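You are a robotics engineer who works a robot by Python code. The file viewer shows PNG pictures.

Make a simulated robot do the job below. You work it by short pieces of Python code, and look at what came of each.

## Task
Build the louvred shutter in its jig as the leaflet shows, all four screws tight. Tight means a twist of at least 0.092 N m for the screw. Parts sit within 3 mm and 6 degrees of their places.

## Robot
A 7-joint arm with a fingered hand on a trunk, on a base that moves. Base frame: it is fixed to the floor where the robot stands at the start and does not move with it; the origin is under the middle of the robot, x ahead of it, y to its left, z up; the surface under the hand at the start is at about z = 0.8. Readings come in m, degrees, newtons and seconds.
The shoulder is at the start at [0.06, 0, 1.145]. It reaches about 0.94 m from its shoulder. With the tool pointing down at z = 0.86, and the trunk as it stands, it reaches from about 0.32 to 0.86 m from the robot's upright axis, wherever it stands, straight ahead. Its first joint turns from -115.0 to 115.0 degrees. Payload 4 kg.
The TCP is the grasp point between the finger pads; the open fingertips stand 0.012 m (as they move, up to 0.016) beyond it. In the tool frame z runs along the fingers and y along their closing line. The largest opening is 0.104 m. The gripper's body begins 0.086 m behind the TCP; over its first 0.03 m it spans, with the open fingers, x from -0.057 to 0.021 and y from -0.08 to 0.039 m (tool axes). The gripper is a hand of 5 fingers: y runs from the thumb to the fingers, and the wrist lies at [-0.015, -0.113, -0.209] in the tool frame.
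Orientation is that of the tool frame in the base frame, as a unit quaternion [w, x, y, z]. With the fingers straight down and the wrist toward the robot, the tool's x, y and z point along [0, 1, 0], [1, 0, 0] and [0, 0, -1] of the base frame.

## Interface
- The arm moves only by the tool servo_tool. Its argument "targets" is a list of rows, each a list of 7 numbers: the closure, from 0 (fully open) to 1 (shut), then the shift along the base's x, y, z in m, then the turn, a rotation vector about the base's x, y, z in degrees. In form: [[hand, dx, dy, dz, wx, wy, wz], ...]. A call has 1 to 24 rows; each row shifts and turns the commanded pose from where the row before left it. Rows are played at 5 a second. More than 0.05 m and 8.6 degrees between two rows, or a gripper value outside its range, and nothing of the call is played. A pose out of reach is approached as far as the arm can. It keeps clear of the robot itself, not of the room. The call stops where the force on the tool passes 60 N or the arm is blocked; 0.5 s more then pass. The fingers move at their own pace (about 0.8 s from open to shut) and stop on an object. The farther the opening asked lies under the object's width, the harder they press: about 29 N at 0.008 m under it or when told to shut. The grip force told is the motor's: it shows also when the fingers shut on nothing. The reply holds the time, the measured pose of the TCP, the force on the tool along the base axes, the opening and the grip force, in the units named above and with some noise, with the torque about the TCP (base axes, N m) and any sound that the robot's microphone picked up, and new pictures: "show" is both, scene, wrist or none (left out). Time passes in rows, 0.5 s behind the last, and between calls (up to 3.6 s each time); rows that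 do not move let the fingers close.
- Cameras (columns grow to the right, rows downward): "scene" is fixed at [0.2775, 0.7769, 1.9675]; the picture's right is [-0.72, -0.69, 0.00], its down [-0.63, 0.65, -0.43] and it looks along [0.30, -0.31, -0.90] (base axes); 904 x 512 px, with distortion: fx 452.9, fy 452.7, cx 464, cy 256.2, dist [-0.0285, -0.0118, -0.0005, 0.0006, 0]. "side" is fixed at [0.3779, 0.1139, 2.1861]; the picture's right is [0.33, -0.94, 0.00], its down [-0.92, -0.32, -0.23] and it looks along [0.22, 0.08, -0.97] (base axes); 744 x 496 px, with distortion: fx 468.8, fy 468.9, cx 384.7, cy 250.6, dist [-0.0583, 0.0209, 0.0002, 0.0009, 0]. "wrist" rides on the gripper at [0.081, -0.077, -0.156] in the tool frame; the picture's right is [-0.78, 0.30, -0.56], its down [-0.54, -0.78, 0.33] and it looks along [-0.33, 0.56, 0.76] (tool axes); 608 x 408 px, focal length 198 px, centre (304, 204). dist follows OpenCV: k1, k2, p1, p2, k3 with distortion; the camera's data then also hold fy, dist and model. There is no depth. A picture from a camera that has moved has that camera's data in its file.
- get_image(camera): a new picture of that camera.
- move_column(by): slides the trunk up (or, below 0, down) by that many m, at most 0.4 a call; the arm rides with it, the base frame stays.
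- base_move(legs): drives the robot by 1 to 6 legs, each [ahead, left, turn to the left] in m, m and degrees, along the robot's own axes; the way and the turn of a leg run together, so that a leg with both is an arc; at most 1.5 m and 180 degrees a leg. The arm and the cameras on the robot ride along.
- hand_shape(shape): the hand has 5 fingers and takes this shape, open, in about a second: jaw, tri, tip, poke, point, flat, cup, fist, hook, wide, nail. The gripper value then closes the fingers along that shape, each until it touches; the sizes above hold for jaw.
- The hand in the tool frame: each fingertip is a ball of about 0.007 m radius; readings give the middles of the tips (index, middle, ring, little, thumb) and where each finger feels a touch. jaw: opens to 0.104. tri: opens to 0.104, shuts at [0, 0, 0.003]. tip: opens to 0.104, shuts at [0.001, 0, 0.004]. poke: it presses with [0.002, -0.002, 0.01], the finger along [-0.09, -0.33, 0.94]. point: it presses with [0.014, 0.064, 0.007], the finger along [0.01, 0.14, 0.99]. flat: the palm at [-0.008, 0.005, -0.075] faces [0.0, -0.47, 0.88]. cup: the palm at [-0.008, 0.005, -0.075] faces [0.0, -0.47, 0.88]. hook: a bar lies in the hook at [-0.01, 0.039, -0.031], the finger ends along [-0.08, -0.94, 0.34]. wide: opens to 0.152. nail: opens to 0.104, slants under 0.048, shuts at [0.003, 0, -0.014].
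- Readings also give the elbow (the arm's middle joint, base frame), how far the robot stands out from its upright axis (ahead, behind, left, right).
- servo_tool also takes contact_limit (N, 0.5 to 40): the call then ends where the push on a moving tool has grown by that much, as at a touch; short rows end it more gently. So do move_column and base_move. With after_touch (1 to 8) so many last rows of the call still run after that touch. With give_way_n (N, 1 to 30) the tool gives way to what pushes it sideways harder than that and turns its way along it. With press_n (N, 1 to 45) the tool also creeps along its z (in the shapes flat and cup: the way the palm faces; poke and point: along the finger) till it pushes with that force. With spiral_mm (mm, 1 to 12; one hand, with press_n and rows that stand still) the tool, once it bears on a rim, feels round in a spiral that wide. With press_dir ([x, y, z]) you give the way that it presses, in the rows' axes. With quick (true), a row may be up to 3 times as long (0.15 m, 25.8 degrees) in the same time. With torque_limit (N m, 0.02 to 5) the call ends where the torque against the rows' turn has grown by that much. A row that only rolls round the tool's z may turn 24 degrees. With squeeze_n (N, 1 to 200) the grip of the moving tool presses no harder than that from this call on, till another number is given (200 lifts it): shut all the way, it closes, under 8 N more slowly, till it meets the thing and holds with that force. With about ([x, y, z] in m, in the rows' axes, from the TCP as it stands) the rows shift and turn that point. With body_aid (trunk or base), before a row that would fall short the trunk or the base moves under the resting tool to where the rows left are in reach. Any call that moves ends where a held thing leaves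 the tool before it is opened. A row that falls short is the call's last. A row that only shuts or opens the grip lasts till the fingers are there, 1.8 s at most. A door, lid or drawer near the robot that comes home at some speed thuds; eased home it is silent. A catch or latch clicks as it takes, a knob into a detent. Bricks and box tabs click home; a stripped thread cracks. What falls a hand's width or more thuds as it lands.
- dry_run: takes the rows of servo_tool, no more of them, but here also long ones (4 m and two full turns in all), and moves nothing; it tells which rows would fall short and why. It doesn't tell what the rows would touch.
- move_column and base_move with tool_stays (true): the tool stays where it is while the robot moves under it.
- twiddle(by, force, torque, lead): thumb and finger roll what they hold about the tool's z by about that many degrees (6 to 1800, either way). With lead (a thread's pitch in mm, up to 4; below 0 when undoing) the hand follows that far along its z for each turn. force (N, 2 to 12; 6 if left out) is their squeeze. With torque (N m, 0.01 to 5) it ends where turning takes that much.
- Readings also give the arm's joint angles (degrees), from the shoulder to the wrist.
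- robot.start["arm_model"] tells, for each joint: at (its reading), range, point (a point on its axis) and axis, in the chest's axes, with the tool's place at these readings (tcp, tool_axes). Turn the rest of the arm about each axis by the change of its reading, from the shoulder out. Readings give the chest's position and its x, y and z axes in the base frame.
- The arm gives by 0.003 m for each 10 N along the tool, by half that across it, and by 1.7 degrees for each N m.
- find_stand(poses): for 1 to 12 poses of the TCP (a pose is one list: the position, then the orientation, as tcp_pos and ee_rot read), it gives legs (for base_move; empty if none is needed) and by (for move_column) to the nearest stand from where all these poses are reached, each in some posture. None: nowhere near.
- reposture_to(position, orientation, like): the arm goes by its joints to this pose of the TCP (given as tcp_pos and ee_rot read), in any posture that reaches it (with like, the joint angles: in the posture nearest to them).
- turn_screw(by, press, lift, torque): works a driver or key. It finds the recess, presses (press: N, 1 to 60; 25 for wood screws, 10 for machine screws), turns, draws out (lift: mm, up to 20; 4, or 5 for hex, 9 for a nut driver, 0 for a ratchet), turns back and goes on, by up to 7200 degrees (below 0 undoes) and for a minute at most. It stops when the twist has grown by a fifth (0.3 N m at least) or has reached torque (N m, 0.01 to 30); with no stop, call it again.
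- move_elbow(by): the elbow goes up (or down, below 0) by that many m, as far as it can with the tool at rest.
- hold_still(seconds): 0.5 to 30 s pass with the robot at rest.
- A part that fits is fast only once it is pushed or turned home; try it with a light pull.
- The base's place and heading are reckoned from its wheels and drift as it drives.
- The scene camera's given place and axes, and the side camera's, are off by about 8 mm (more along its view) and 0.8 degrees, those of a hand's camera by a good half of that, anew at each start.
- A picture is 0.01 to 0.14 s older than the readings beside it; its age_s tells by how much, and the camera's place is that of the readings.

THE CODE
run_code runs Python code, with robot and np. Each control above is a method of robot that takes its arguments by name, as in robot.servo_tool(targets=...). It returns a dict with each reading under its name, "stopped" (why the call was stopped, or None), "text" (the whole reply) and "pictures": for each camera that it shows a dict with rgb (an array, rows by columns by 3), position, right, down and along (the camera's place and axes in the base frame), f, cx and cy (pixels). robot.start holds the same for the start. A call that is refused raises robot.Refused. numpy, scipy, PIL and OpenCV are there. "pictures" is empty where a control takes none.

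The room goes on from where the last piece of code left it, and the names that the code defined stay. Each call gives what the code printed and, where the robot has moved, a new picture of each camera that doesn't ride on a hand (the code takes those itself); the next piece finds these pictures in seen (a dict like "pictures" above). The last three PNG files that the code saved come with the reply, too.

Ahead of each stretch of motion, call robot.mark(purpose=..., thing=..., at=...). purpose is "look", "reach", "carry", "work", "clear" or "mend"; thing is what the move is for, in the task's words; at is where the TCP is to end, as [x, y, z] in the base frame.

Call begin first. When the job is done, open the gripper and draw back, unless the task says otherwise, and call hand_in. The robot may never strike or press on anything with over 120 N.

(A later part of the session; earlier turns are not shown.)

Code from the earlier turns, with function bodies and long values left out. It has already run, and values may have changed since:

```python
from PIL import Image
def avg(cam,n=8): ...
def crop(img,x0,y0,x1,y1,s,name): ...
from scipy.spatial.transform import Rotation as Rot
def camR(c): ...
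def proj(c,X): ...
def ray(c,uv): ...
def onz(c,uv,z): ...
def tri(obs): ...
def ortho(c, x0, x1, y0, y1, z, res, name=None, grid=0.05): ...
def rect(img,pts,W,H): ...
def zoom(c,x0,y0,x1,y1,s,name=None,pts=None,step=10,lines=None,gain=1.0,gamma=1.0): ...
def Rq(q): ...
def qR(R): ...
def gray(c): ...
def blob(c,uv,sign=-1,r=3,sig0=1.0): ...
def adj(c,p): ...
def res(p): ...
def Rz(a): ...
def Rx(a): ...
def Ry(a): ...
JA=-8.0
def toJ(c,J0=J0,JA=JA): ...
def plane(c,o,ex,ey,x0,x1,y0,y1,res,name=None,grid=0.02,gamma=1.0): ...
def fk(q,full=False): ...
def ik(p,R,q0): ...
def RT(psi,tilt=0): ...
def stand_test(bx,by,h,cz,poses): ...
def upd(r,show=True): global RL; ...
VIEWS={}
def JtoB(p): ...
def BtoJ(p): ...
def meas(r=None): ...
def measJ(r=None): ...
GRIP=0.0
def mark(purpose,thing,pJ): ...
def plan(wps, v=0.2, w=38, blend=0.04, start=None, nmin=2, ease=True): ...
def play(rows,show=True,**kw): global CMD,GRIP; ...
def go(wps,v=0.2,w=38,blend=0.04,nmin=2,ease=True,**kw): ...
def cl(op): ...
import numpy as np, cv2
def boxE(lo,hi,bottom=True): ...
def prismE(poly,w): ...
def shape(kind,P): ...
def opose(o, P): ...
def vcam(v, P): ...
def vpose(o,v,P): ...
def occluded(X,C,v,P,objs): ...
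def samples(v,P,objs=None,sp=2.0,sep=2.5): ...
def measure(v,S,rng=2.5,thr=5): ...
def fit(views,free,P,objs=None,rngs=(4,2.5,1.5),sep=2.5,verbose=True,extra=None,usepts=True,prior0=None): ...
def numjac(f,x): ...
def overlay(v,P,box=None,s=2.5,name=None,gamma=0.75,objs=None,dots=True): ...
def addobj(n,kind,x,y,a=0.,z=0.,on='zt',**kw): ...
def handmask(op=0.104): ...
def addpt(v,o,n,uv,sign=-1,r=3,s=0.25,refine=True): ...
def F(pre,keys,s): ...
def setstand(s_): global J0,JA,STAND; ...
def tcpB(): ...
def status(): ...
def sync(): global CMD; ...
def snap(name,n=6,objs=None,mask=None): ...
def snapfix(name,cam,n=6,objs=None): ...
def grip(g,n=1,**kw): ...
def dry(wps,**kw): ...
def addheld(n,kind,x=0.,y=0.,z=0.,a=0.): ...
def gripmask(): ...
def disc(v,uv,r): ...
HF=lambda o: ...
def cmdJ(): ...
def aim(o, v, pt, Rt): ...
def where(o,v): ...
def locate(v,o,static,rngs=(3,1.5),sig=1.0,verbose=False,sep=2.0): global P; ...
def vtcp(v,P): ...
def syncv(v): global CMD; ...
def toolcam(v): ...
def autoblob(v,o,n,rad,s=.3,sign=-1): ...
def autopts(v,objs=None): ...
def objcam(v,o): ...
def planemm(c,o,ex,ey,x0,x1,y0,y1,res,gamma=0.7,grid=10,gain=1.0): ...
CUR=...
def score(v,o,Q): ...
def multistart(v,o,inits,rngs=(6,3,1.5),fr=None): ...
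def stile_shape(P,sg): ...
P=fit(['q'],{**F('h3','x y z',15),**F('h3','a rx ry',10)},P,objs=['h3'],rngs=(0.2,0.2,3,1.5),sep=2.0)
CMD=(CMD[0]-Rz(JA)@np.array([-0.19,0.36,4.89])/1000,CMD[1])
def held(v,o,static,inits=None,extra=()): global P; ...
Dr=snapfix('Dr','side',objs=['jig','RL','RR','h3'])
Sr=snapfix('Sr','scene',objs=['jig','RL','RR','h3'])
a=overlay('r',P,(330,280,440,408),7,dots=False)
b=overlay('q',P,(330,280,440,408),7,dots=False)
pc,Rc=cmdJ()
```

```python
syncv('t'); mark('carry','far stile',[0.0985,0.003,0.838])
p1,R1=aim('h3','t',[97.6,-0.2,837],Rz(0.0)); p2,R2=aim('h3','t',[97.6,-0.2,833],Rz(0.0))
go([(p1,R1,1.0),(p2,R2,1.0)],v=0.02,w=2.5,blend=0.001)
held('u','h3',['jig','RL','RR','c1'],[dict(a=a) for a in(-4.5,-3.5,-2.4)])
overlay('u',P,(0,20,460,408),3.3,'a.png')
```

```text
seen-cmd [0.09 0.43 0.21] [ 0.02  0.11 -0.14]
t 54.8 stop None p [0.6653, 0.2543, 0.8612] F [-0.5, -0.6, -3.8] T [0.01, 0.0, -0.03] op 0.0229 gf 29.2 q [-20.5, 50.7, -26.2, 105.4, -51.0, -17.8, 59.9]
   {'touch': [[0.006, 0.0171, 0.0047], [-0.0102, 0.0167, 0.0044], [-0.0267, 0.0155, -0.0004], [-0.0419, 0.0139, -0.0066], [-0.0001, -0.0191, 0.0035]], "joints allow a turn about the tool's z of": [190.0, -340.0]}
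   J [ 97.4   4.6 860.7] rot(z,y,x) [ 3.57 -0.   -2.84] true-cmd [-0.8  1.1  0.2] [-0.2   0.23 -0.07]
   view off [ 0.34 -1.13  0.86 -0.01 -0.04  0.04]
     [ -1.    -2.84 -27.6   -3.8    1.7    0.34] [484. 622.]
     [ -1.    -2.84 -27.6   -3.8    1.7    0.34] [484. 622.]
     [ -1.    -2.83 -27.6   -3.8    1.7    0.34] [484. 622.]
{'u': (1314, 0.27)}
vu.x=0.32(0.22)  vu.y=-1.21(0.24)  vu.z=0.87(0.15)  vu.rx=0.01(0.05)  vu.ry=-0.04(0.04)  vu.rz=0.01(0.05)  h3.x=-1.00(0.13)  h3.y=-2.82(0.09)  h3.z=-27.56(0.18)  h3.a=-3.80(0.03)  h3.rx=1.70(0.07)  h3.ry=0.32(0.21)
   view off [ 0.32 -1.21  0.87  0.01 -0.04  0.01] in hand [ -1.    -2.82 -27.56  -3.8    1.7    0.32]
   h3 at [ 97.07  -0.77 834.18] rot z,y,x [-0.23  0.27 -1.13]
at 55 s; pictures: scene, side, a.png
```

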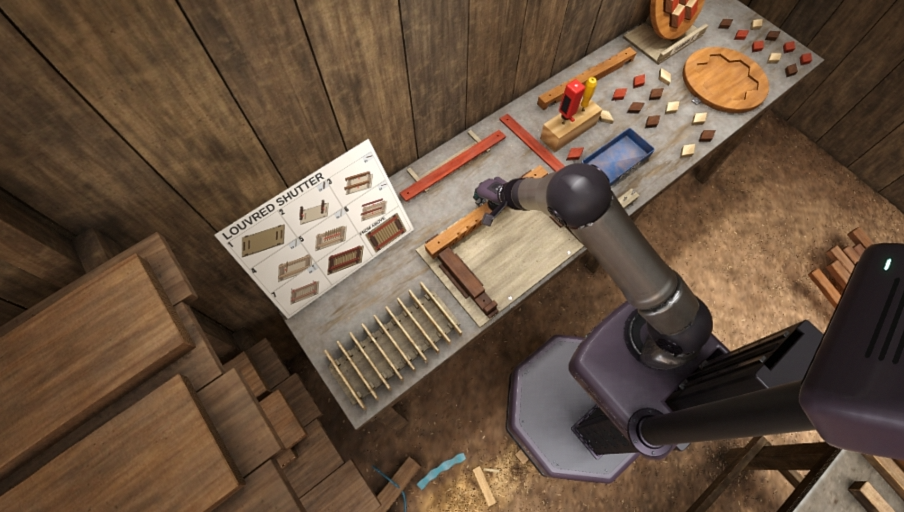

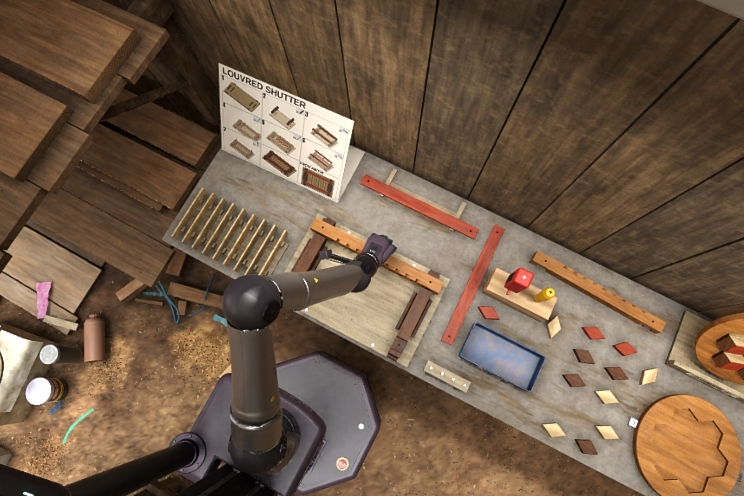

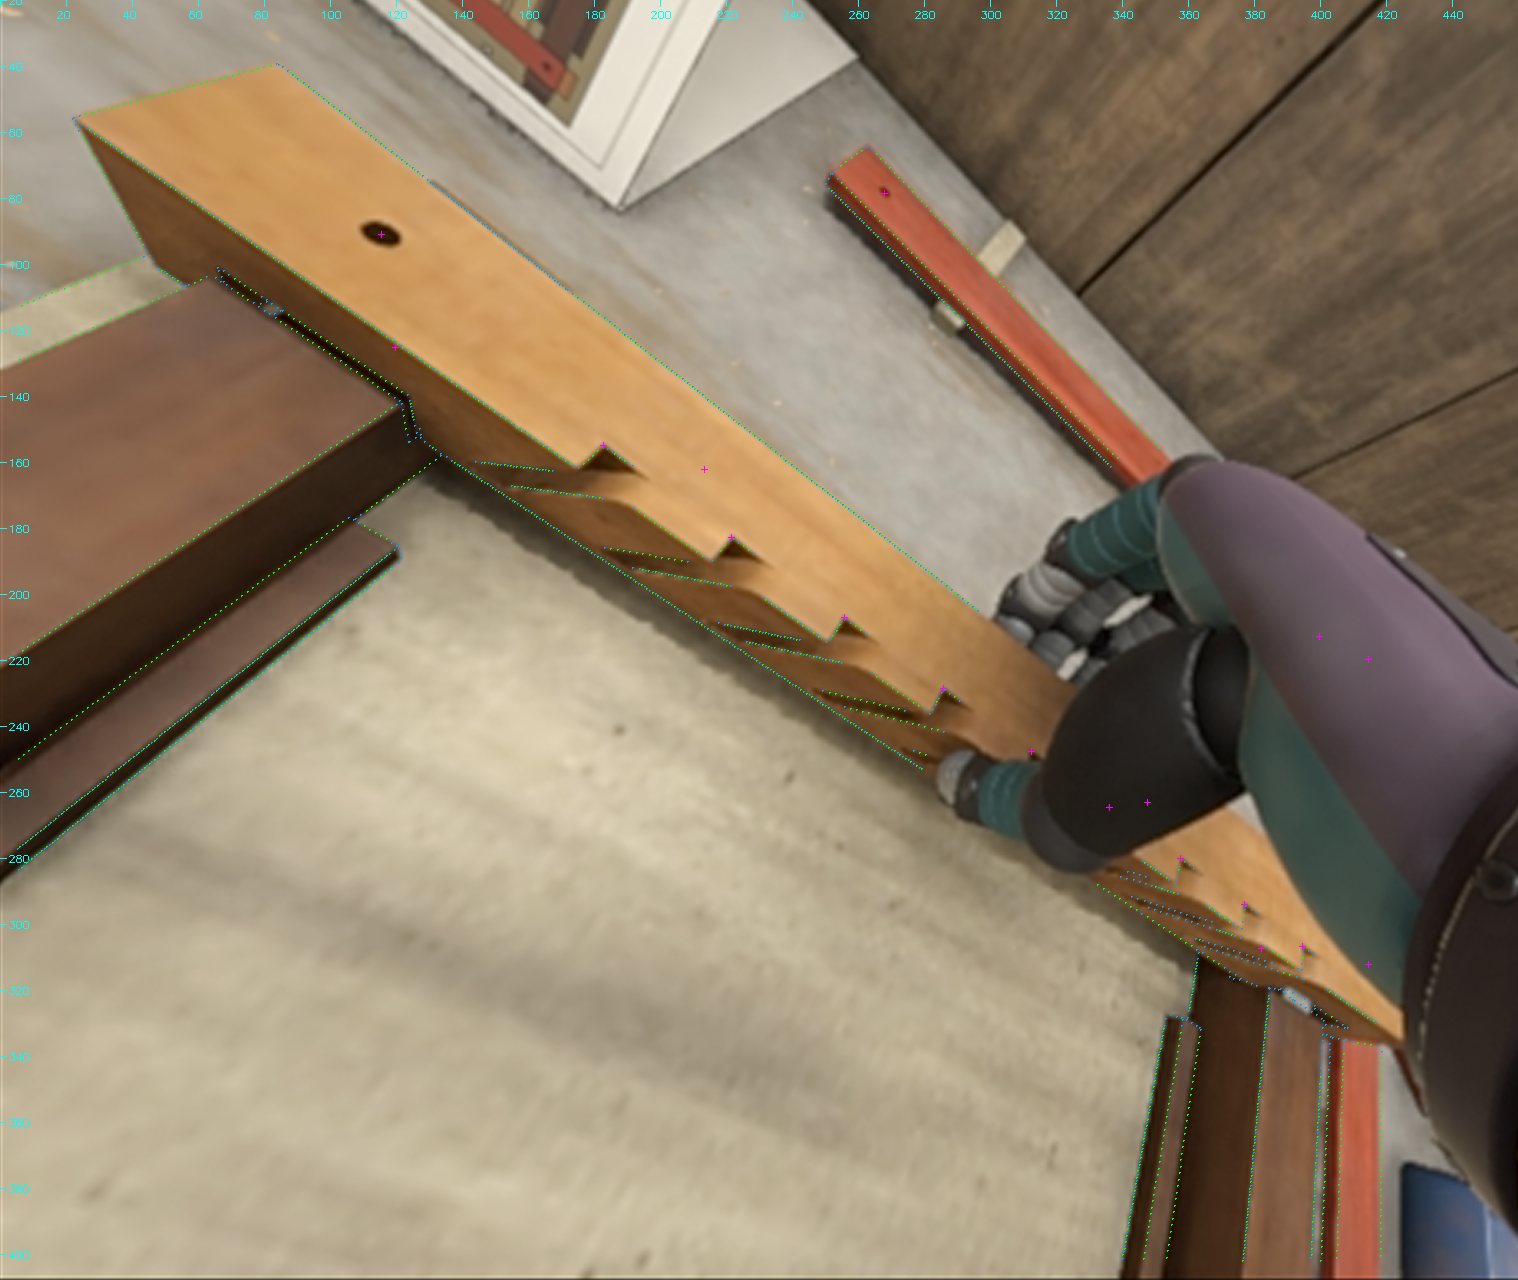

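```python
syncv('u')
p1,R1=aim('h3','u',[97.6,-0.3,832],Rz(0.0)); p2,R2=aim('h3','u',[97.6,-0.3,807],Rz(0.0))
go([(p1,R1,1.0),(p2,R2,1.0)],v=0.018,w=2.5,blend=0.001,ease=False,contact_limit=10)
held('v','h3',['jig','RL','RR','c1'],[dict(a=-3.8,rx=rx) for rx in(0.5,1.7,3)])
overlay('v',P,(0,20,460,408),3.3,'a.png')
```

```text
seen-cmd [-0.37 -0.03  1.16] [-0.19  0.2  -0.06]
t 57.6 stop stopped in row 10: the force on the tool changed by as much as was asked; the commanded pose now lies on the row's line, as far along as the tool got p [0.6667, 0.2536, 0.8391] F [-1.8, -0.1, 0.1] T [-0.03, -0.01, -0.03] op 0.0233 gf 28.9 q [-21.7, 55.4, -28.4, 104.3, -47.5, -22.3, 59.1]
   {'touch': [[0.0049, 0.0161, 0.0046], [-0.0104, 0.0149, 0.004], [-0.0274, 0.0137, 0.0004], [-0.0418, 0.0131, -0.0067], [0.0003, -0.0189, 0.003]], "joints allow a turn about the tool's z of": [190.0, -340.0], 'stopped in row 10': "the force on the tool changed by as much as was asked; the commanded pose now lies on the row's line, as far along as the tool got"}
   J [ 98.9   5.1 838.8] rot(z,y,x) [ 3.98 -0.33 -1.88] true-cmd [-0.5  1.5 -0.3] [-0.05  0.11  0.08]
   view off [-0.47 -1.21 -0.35 -0.02 -0.08  0.13]
     [ -1.16  -3.02 -27.29  -3.98   1.92   0.13] [401. 479.]
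     [ -1.16  -3.02 -27.28  -3.98   1.92   0.12] [401. 479.]
     [ -1.16  -3.02 -27.28  -3.99   1.92   0.12] [401. 479.]
{'v': (1189, 0.27)}
vv.x=-0.49(0.24)  vv.y=-1.31(0.21)  vv.z=-0.26(0.13)  vv.rx=-0.01(0.04)  vv.ry=-0.07(0.04)  vv.rz=0.08(0.04)  h3.x=-1.16(0.14)  h3.y=-3.02(0.09)  h3.z=-27.27(0.20)  h3.a=-3.98(0.04)  h3.rx=1.92(0.07)  h3.ry=0.11(0.22)
   view off [-0.49 -1.31 -0.26 -0.01 -0.07  0.08] in hand [ -1.16  -3.02 -27.27  -3.98   1.92   0.11]
   h3 at [ 97.99  -0.08 811.51] rot z,y,x [ 0.09 -0.28  0.04]
at 58 s; pictures: scene, side, a.png
```

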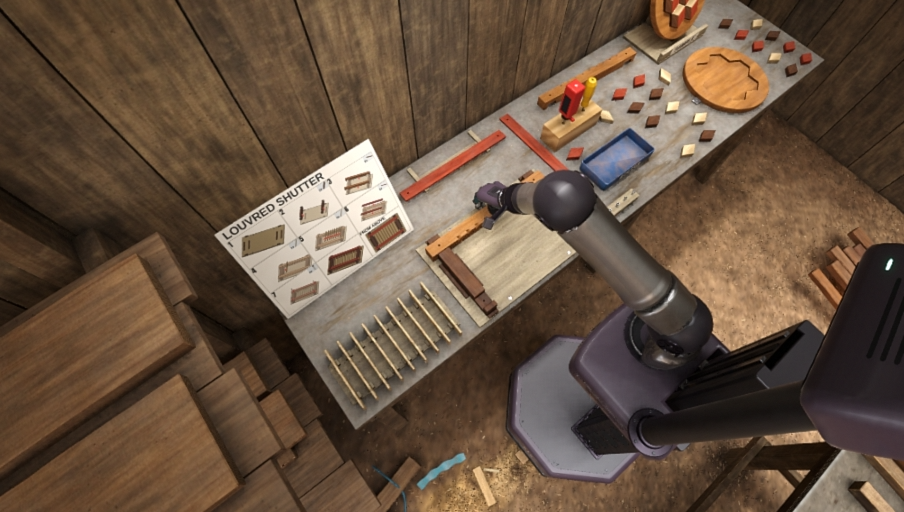

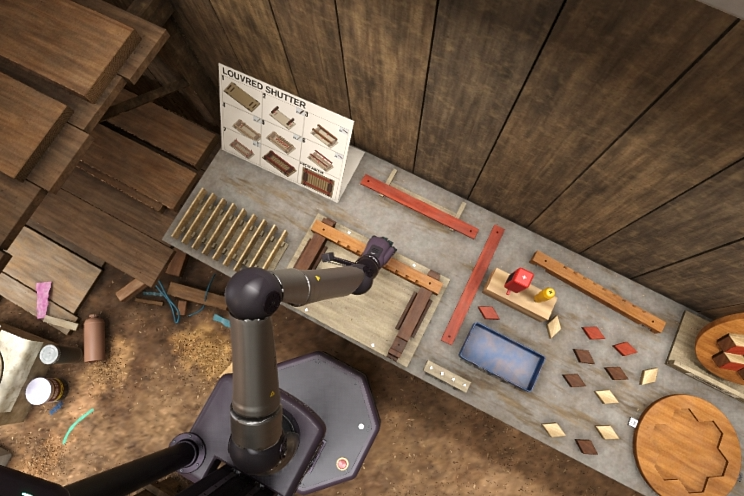

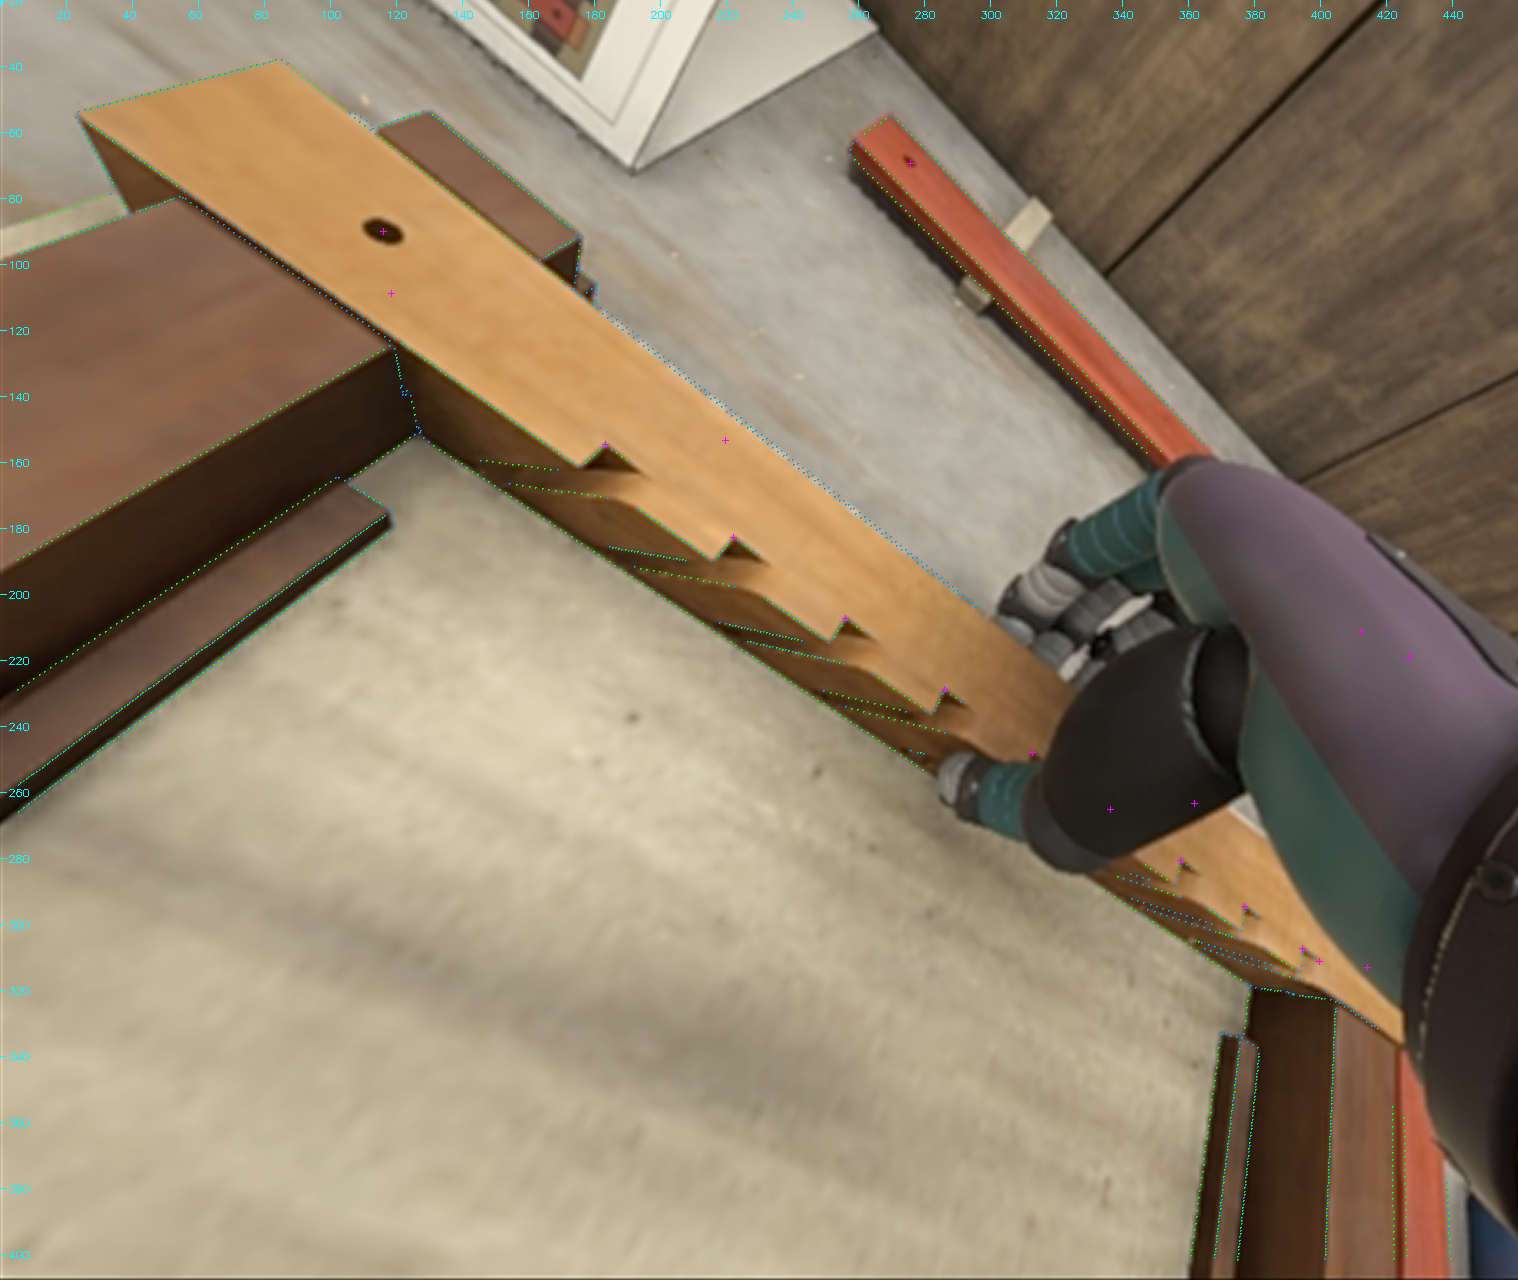

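```python
syncv('v'); pc,Rc=cmdJ()
mark('clear','far stile',[0.10,-0.04,1.07])
grip(cl(0.052))
addobj('SF','stileF',97.9,-0.1,0.08,z=0.7,on='zj'); CUR=CUR+['SF']
go([([pc[0],pc[1],0.88],Rc,None),([0.10,-0.04,1.07],RT(0),None)],v=0.22,blend=0.03)
snap('w'); locate('w',None,['jig','RL','RR','SF','c1'],rngs=(2,1.5)); syncv('w')
mark('reach','near stile',[0.13,-0.46,1.07])
r=upd(robot.base_move(legs=[[0.03,-0.42,0.0]])); print(r['robot x, y, heading'])
for k in 'xya': P['B.'+k]=P['A.'+k]
setstand('B'); sync()
snap('x'); overlay('x',P,None,2.5,'a.png')
```

```text
seen-cmd [-0.68  0.25 -0.44] [-0.05  0.04  0.16]
t 58.8 stop None p [0.666, 0.2537, 0.8384] F [0.6, -0.1, 0.4] T [0.01, 0.02, 0.02] op 0.0521 gf 0.0 q [-21.5, 55.5, -28.4, 104.4, -47.6, -22.6, 59.0]
   {'mean force': [-0.34, 0.3, 0.29], "joints allow a turn about the tool's z of": [190.0, -340.0]}
   J [ 98.5   3.7 837.5] rot(z,y,x) [ 4.07 -0.35 -1.85] true-cmd [-0.2 -0.2 -1.2] [0.03 0.05 0.01]
t 60.9 stop None p [0.6612, 0.2115, 1.0698] F [-0.7, -0.1, -0.6] T [0.0, -0.01, 0.02] op 0.0521 gf 0.0 q [-27.0, 27.2, -43.5, 101.8, -126.6, -28.6, 131.9]
   {"joints allow a turn about the tool's z of": [30.0, -150.0]}
   J [  99.   -39.3 1069.4] rot(z,y,x) [ 0.06 -0.19  0.46] true-cmd [-1.   0.7 -0.6] [ 0.46 -0.19  0.06]
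   view off [ 0.5  -1.   -0.1  -0.09 -0.01 -0.07]
   seen-cmd [-0.59 -0.64 -0.56] [ 0.38 -0.2  -0.01]
t 63.7 stop None p [0.6329, -0.2089, 1.0703] F [0.4, -0.3, -0.5] T [0.02, -0.04, -0.02] op 0.0521 gf 0.1 q [-27.0, 27.2, -43.5, 101.7, -126.6, -28.7, 131.9]
[0.0485, -0.0962, -7.6]
at 64 s; pictures: scene, side, a.png
```

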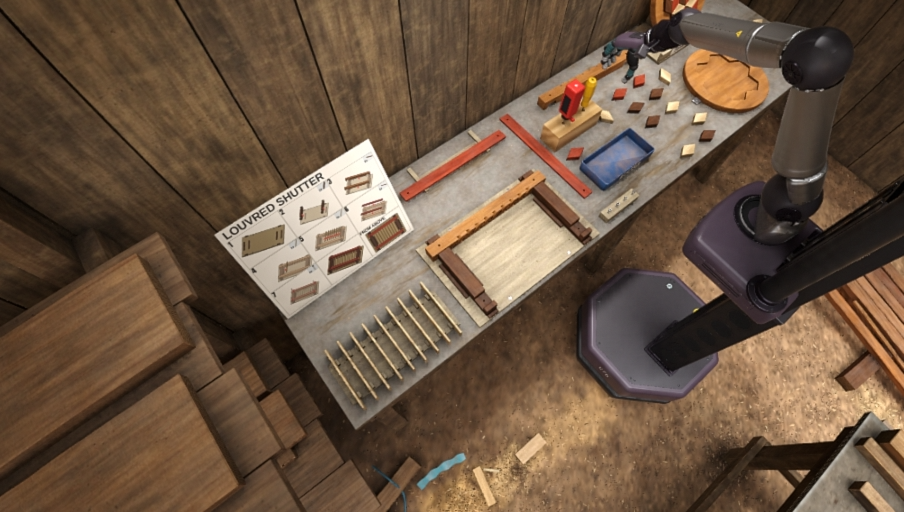

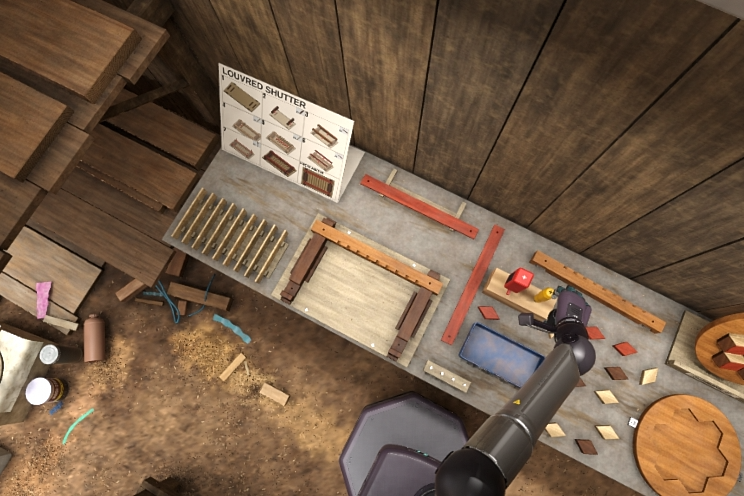

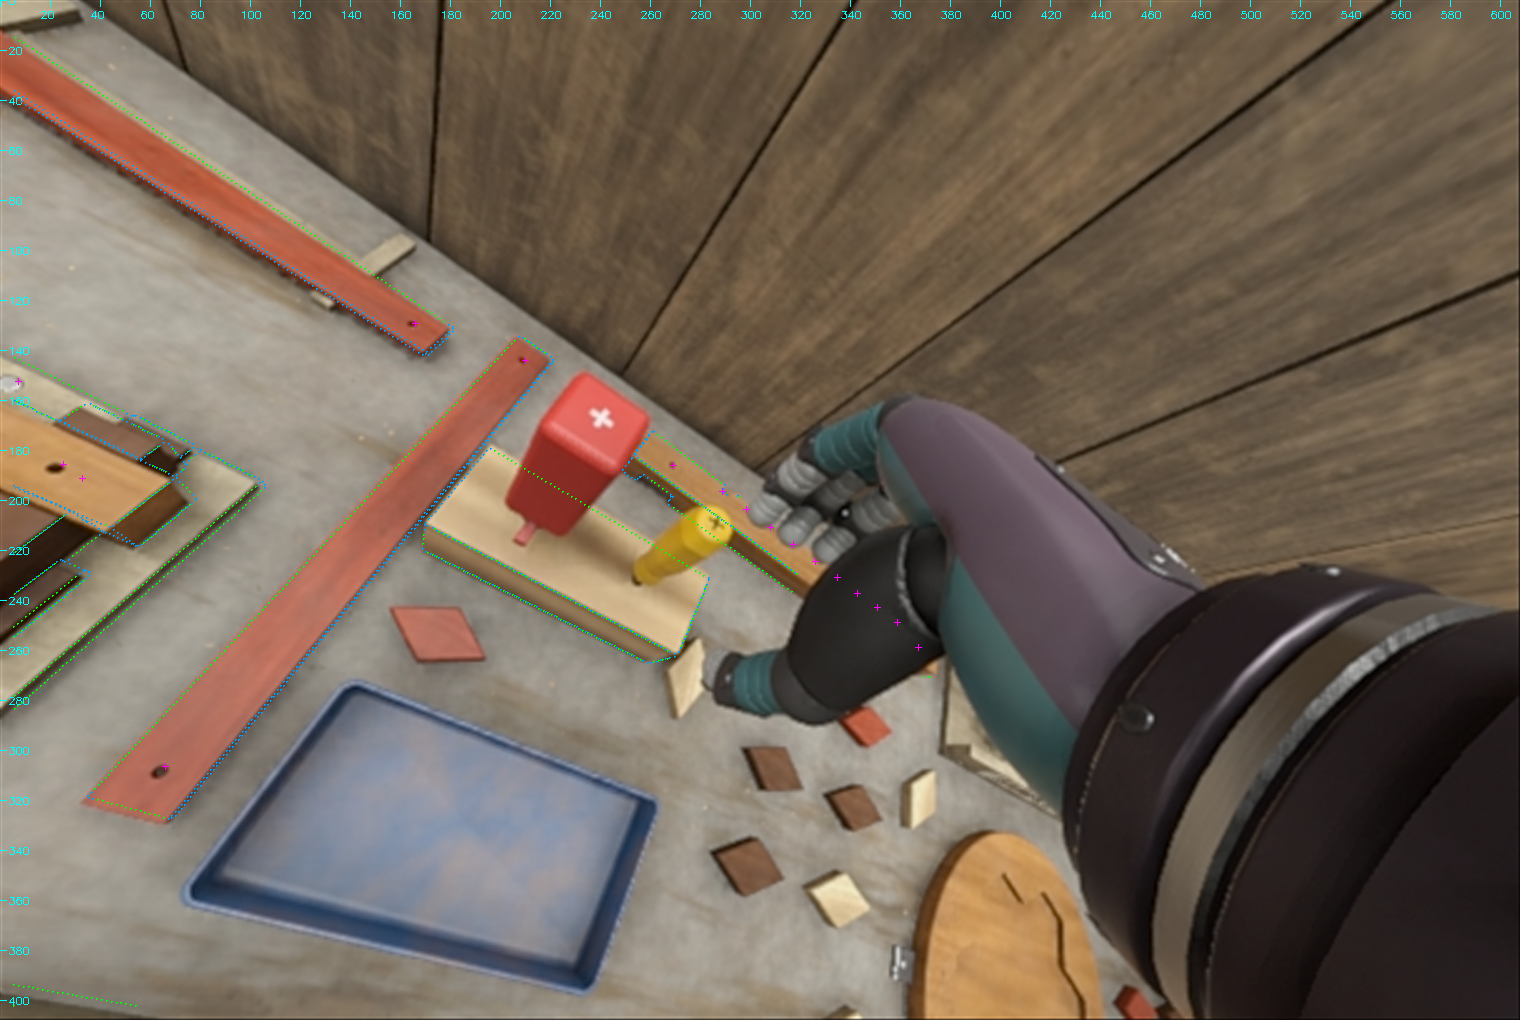

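```python
def register(v,stand,objs,rngs=(6,3,1.5)):
    global P
    P=fit([v],{**F(stand,'x y',20),stand+'.a':2},P,objs=objs,rngs=rngs,sep=2.0); autopts(v)
    P=fit([v],{**F(stand,'x y',20),stand+'.a':2,'v'+v+'.z':.7,**F('v'+v,'rx ry',.06)},P,objs=objs,rngs=(1.5,),sep=2.0); setstand(stand)
m=VIEWS['x']['mask']; cv2.fillPoly(m,[np.int32([(198,200),(213,165),(233,145),(264,168),(250,198),(297,200),(297,215),(255,238),(205,220)])],1)
register('x','B',['jig','RR','SF','c1','c2','s2']); syncv('x')
p,R=opose('s2',P); g=(p+R@[0,7,0])/1000; print(g)
mark('reach','near stile',[g[0],g[1],0.817])
wps=[([g[0]-0.03,g[1],1.05],RT(-1.2),None),([g[0],g[1],0.97],RT(-1.2),None),([g[0],g[1],0.86],RT(-1.2),None)]
dry(wps); go(wps,v=0.2,blend=0.04)
snap('y'); locate('y',None,['s2','c2'],rngs=(4,2),sig=2); overlay('y',P,None,2.5,'a.png')
```

```text
{'x': (669, 0.26)}
B.x=564.09(0.19)  B.y=264.43(0.09)  B.a=-7.67(0.05)
{'x': (669, 0.28)}
B.x=563.71(0.41)  B.y=264.31(0.47)  B.a=-7.64(0.04)  vx.z=-0.56(0.34)  vx.rx=0.01(0.05)  vx.ry=0.01(0.05)
   seen-cmd [-0.04  0.02 -0.59] [ 0.01  0.01 -0.  ]
[ 0.30704193 -0.61888597  0.79935055]
12 every row is in reach
fingertips at the last pose, as now bent (base frame): [[0.82, -0.389, 0.857], [0.817, -0.406, 0.857], [0.815, -0.422, 0.861], [0.814, -0.438, 0.873], [0.753, -0.385, 0.858]]
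t 67.2 stop None p [0.7858, -0.3897, 0.8608] F [0.9, 0.5, 0.3] T [-0.04, 0.02, -0.01] op 0.0521 gf 0.1 q [6.3, 74.3, -30.5, 51.2, -110.8, -33.7, 123.1]
   {"joints allow a turn about the tool's z of": [30.0, -40.0]}
   J [ 306.8 -620.2  860.9] rot(z,y,x) [-0.98 -0.24 -0.23] true-cmd [-0.3 -1.3  0.9] [-0.23 -0.24  0.22]
   view off [-1.37  0.28  0.13  0.2   0.07 -0.05]
at 67 s; pictures: scene, side, a.png
```

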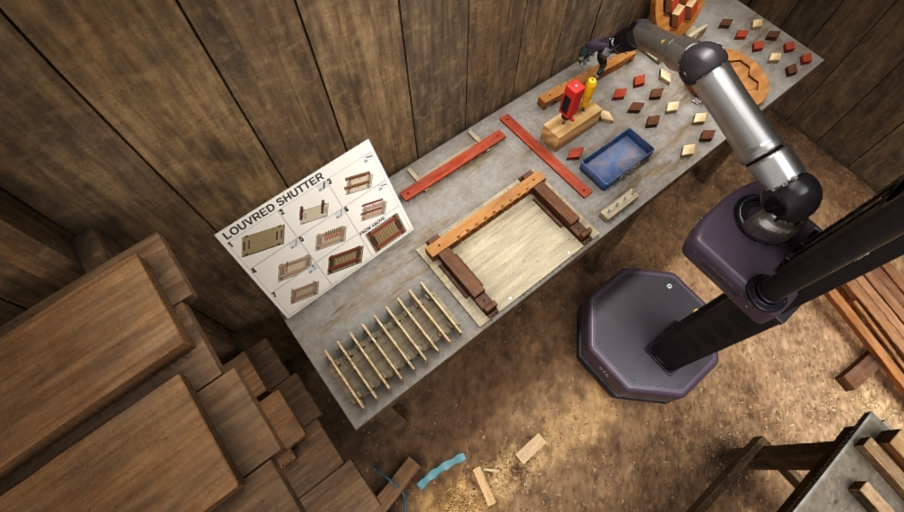

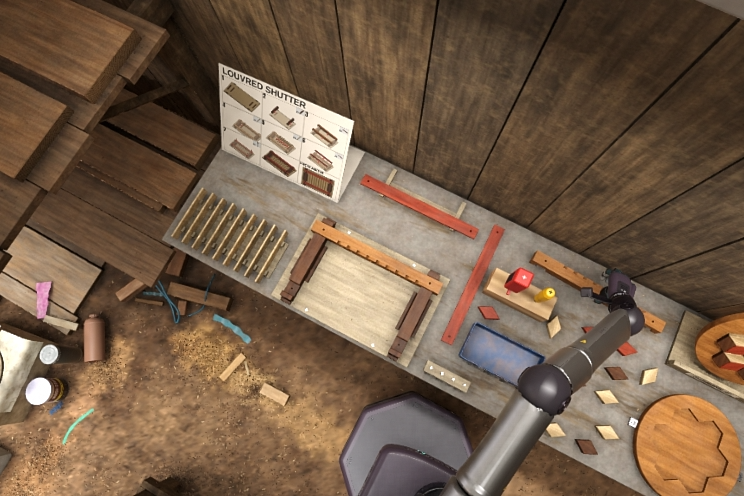

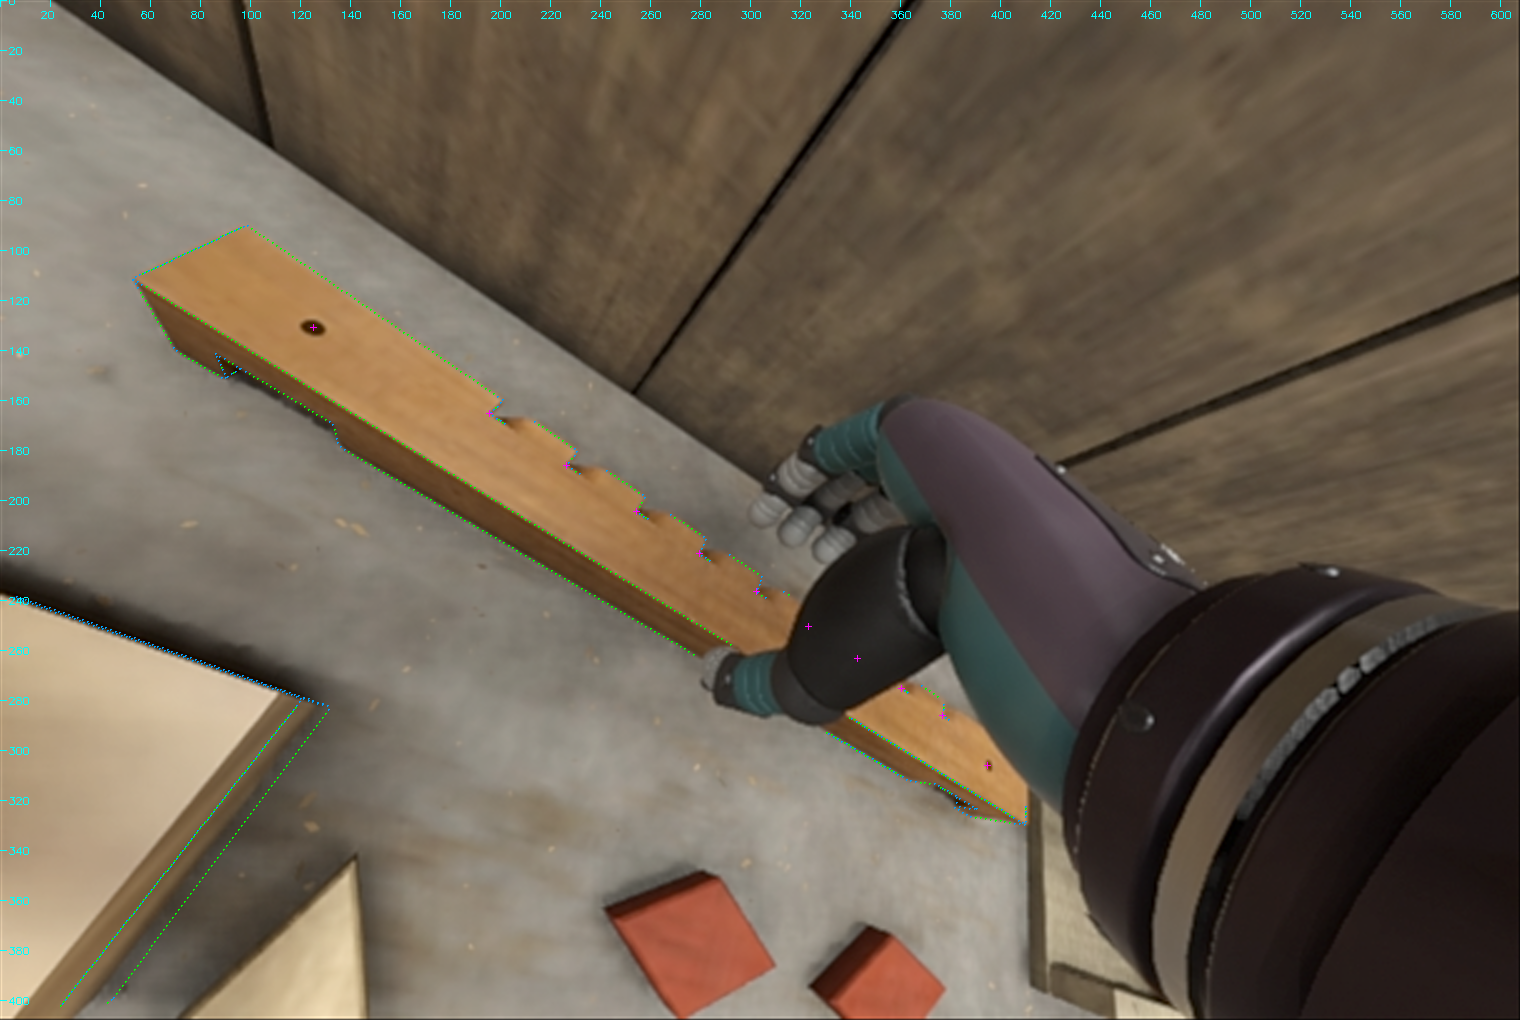

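```python
syncv('y')
go([([g[0],g[1],0.845],RT(-1.2),None),([g[0],g[1],0.8175],RT(-1.2),None)],v=0.06,blend=0.005)
pc,Rc=cmdJ()
wps=[([pc[0]-0.005,pc[1],1.085],Rc,1.0),([0.09,-0.30,1.085],RT(1),1.0),([-0.0972,0.007,0.94],RT(2.3),1.0),([-0.0972,0.007,0.872],RT(2.3),1.0)]
rows=plan(wps,v=0.23); print(len(rows)); print(robot.dry_run(targets=rows[:24])['text'][:300])
r=grip(1.0); print(r['fingertips'])
```

```text
seen-cmd [-1.92 -0.56  0.68] [-0.03 -0.17  0.17]
t 68.7 stop None p [0.7891, -0.3898, 0.8173] F [1.3, -0.1, -0.9] T [-0.01, 0.01, 0.0] op 0.0521 gf 0.0 q [7.7, 79.2, -28.1, 47.9, -110.8, -30.8, 122.7]
   {"joints allow a turn about the tool's z of": [30.0, -40.0]}
   J [ 308.7 -619.1  817.8] rot(z,y,x) [-1.38  0.06  0.02] true-cmd [ 1.6 -0.2  0.3] [ 0.01  0.06 -0.18]
26
would fall short: row 21, 22, 23, 24 (row 21: joint 7 at its end (1 is at the shoulder); short by 0.01 m and 1.0 degrees; another posture of the arm reaches the last pose; with body_aid the robot looks for a place from which the rows are in reach)
fingertips at the last pose, as now bent (base frame
t 70.1 stop None p [0.7891, -0.3896, 0.8172] F [-0.2, 0.9, 0.3] T [-0.03, -0.01, 0.08] op 0.0288 gf 28.9 q [7.7, 79.2, -28.0, 47.9, -110.8, -30.8, 122.4]
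   {'mean force': [0.51, 0.03, 0.29], 'touch': [[0.0059, 0.0174, 0.0039], [-0.0103, 0.0164, 0.0042], [-0.028, 0.0149, 0.0], [-0.0431, 0.0147, -0.012], [0.0001, -0.0184, 0.0021]], "joints allow a turn about the tool's z of": [30.0, -40.0]}
   J [ 308.6 -618.9  817.7] rot(z,y,x) [-1.19  0.03 -0.04] true-cmd [1.6 0.  0.2] [-0.04  0.03  0.01]
[[0.006, 0.0207, 0.0037], [-0.0108, 0.0211, 0.0043], [-0.0283, 0.02, 0.0004], [-0.044, 0.0196, -0.012], [0.0003, -0.0223, 0.0023]]
at 70 s; pictures: scene, side
```

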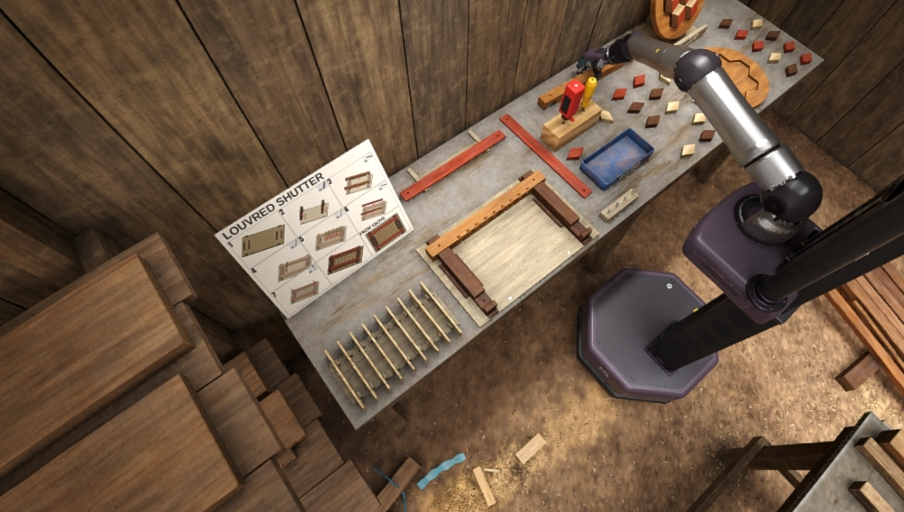

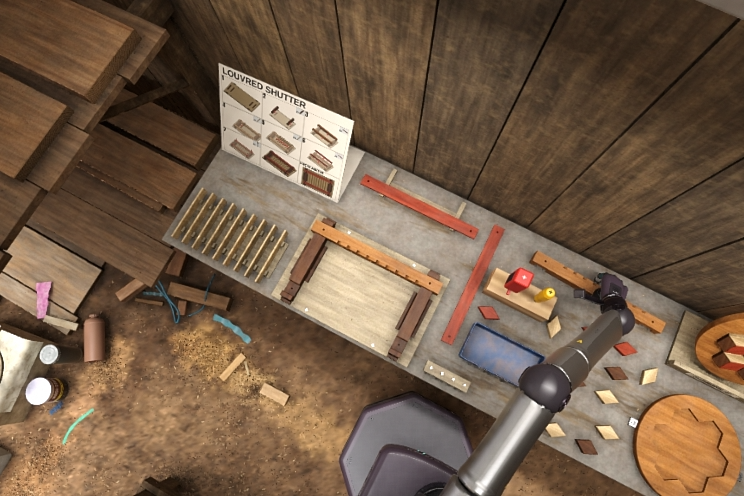

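```python
def drylong(wps):
    pp,Rp=CMD; rows=[]
    for w in wps:
        p=JtoB(w[0]); R=Rz(JA)@w[1]; rows.append([GRIP]+list(map(float,p-pp))+list(map(float,np.degrees(Rot.from_matrix(R@Rp.T).as_rotvec())))); pp,Rp=p,R
    r=robot.dry_run(targets=rows); return r
up=([pc[0]-0.005,pc[1],1.085],Rc)
tests={'backA':[up,([0.10,-0.50,1.085],RT(2)),([-0.068,-0.413,0.94],RT(2.3)),([-0.068,-0.413,0.83],RT(2.3))],
'backA2':[up,([0.10,-0.50,1.085],RT(2)),([-0.038,-0.413,0.94],RT(2.3)),([-0.038,-0.413,0.83],RT(2.3))],
'Blow':[up,([0.08,-0.55,1.085],RT(2)),([0.0,-0.4,0.93],RT(2.3)),([-0.097,0.007,0.90],RT(2.3)),([-0.097,0.007,0.83],RT(2.3))],
'Bfar':[up,([0.25,-0.05,1.085],RT(2)),([0.1,0.007,0.93],RT(2.3)),([-0.097,0.007,0.90],RT(2.3)),([-0.097,0.007,0.83],RT(2.3))],
'Bdir':[up,([0.1,-0.1,1.085],RT(2)),([-0.097,0.007,0.90],RT(2.3)),([-0.097,0.007,0.83],RT(2.3))]}
for k,w in tests.items():
    r=drylong(w); print(k,r['text'][:260].split('fingertips')[0]); 
print(r.keys())
```

```text
backA every row is in reach

backA2 every row is in reach

Blow every row is in reach

Bfar would fall short: row 2, 3, 4, 5 (row 2: joint 7 at its end (1 is at the shoulder); short by 0.128 m and 1.0 degrees; another posture of the arm reaches the last pose; with body_aid the robot looks for a place from which the rows are in reach)

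Bdir would fall short: row 3, 4 (row 3: joint 7 at its end (1 is at the shoulder); short by 0.285 m and 0.0 degrees; another posture of the arm reaches the last pose; with body_aid the robot looks for a place from which the rows are in reach)

dict_keys(['stopped', 'text', 'would fall short', 'fingertips at the last pose, as now bent (base frame)', 'pictures'])
at 70 s; pictures: scene, side
```

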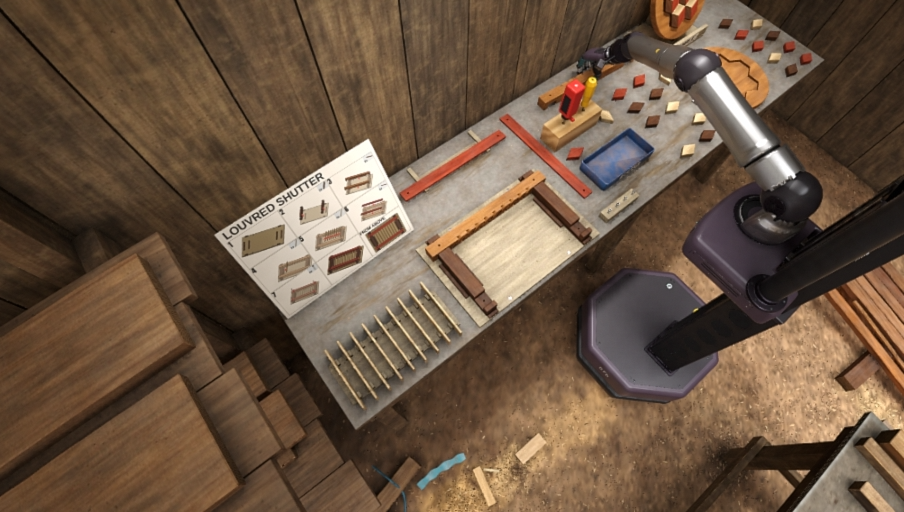

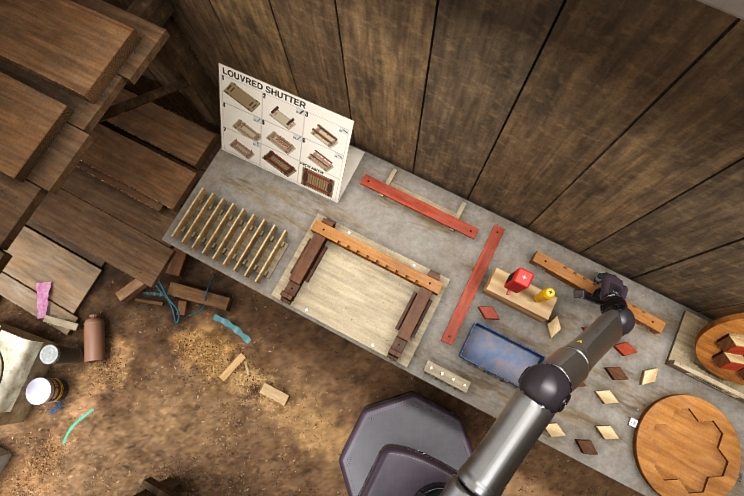

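```python
wps=[([pc[0]-0.005,pc[1],1.085],Rc,1.0),([0.08,-0.55,1.085],RT(2),1.0),([0.0,-0.4,0.93],RT(2.3),1.0),([-0.097,0.007,0.90],RT(2.3),1.0),([-0.097,0.007,0.874],RT(2.3),1.0)]
rows=plan(wps,v=0.24,blend=0.04); print(len(rows))
def merge(rows,k=2):
    out=[]
    for i in range(0,len(rows),k):
        ch=np.array(rows[i:i+k]); R=Rot.identity()
        for x in ch: R=Rot.from_rotvec(np.radians(x[4:]))*R
        out.append([float(ch[-1,0])]+list(map(float,ch[:,1:4].sum(0)))+list(map(float,np.degrees(R.as_rotvec()))))
    return out
d=robot.dry_run(targets=merge(rows)); print(d['text'][:200])
if 'every row' in d['text']:
    mark('carry','near stile',[-0.097,0.007,0.829])
    play(rows)
    addheld('h4','stileN',-1,-7,-18,-2.3); CUR=[o for o in CUR if o!='s2']
    held('z','h4',['jig','RL','RR','SF'],[dict(a=a,rx=rx) for a in(-4.5,-3.3,-2.2,-1) for rx in(0,1.5)])
    overlay('z',P,(0,20,460,408),3.3,'a.png')
```

```text
27
every row is in reach
fingertips at the last pose, as now bent (base frame): [[0.492, 0.289, 0.871], [0.491, 0.272, 0.87], [0.488, 0.255, 0.874], [0.487, 0.24, 0.886], [0.448, 0.287, 0.871]]
t 73.5 stop None p [0.5421, -0.2085, 1.0073] F [-0.2, 0.3, -2.0] T [0.02, 0.0, 0.0] op 0.0239 gf 28.6 q [-15.0, 19.7, -29.6, 121.2, -103.3, -17.3, 97.8]
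   {'touch': [[0.0049, 0.0174, 0.004], [-0.0105, 0.0162, 0.0043], [-0.0273, 0.015, 0.0003], [-0.0427, 0.0131, -0.0112], [0.0003, -0.0177, 0.002]], "joints allow a turn about the tool's z of": [10.0, -330.0]}
t 77.3 stop None p [0.4698, 0.2851, 0.8751] F [-0.1, -0.4, -2.9] T [0.04, -0.02, -0.03] op 0.0232 gf 28.4 q [-95.5, 58.5, -42.3, 97.7, 0.5, 18.7, 71.9]
   {'touch': [[0.0056, 0.0171, 0.0046], [-0.0103, 0.0161, 0.0029], [-0.0268, 0.0148, 0.0007], [-0.0427, 0.0132, -0.0123], [-0.0009, -0.0176, 0.0028]], "joints allow a turn about the tool's z of": [140.0, -70.0]}
   J [-95.9   5.9 875.3] rot(z,y,x) [2.12 0.14 0.08] true-cmd [ 1.1 -1.1  1.3] [ 0.08  0.14 -0.18]
   view off [-0.56  2.56 -0.78  0.07  0.03  0.11]
     [ -0.5   -8.01 -18.75  -2.83   1.22  -0.22] [446. 541.]
     [ -0.86  -7.61 -19.87  -4.26   1.51  -1.71] [105. 533.]
     [ -0.4   -8.17 -18.91  -2.75   1.33  -0.2 ] [450. 541.]
     [ -0.4   -8.16 -18.92  -2.76   1.33  -0.19] [450. 542.]
     [ -0.4   -8.19 -18.96  -2.75   1.35  -0.18] [447. 539.]
     [ -0.39  -8.05 -18.86  -2.78   1.27  -0.23] [450. 541.]
     [  1.15  -9.12 -15.43  -0.36   0.51  -2.53] [ 75. 543.]
     [ -2.53  -7.28 -18.22  -1.34   3.23   3.01] [273. 567.]
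{'z': (1405, 0.3), ('z', 'jig', 'NL'): array([ 0.76, -2.23]), ('z', 'RL', 'L'): array([0.77, 0.17])}
vz.x=-0.37(0.19)  vz.y=2.53(0.28)  vz.z=-0.86(0.21)  vz.rx=0.07(0.05)  vz.ry=0.03(0.05)  vz.rz=0.13(0.03)  h4.x=-0.41(0.20)  h4.y=-8.08(0.16)  h4.z=-18.79(0.37)  h4.a=-2.78(0.06)  h4.rx=1.27(0.12)  h4.ry=-0.27(0.21)
   view off [-0.37  2.53 -0.86  0.07  0.03  0.13] in hand [ -0.41  -8.08 -18.79  -2.78   1.27  -0.27]
   h4 at [-96.34   0.73 855.5 ] rot z,y,x [-0.53 -0.11  1.41]
at 77 s; pictures: scene, side, a.png
```

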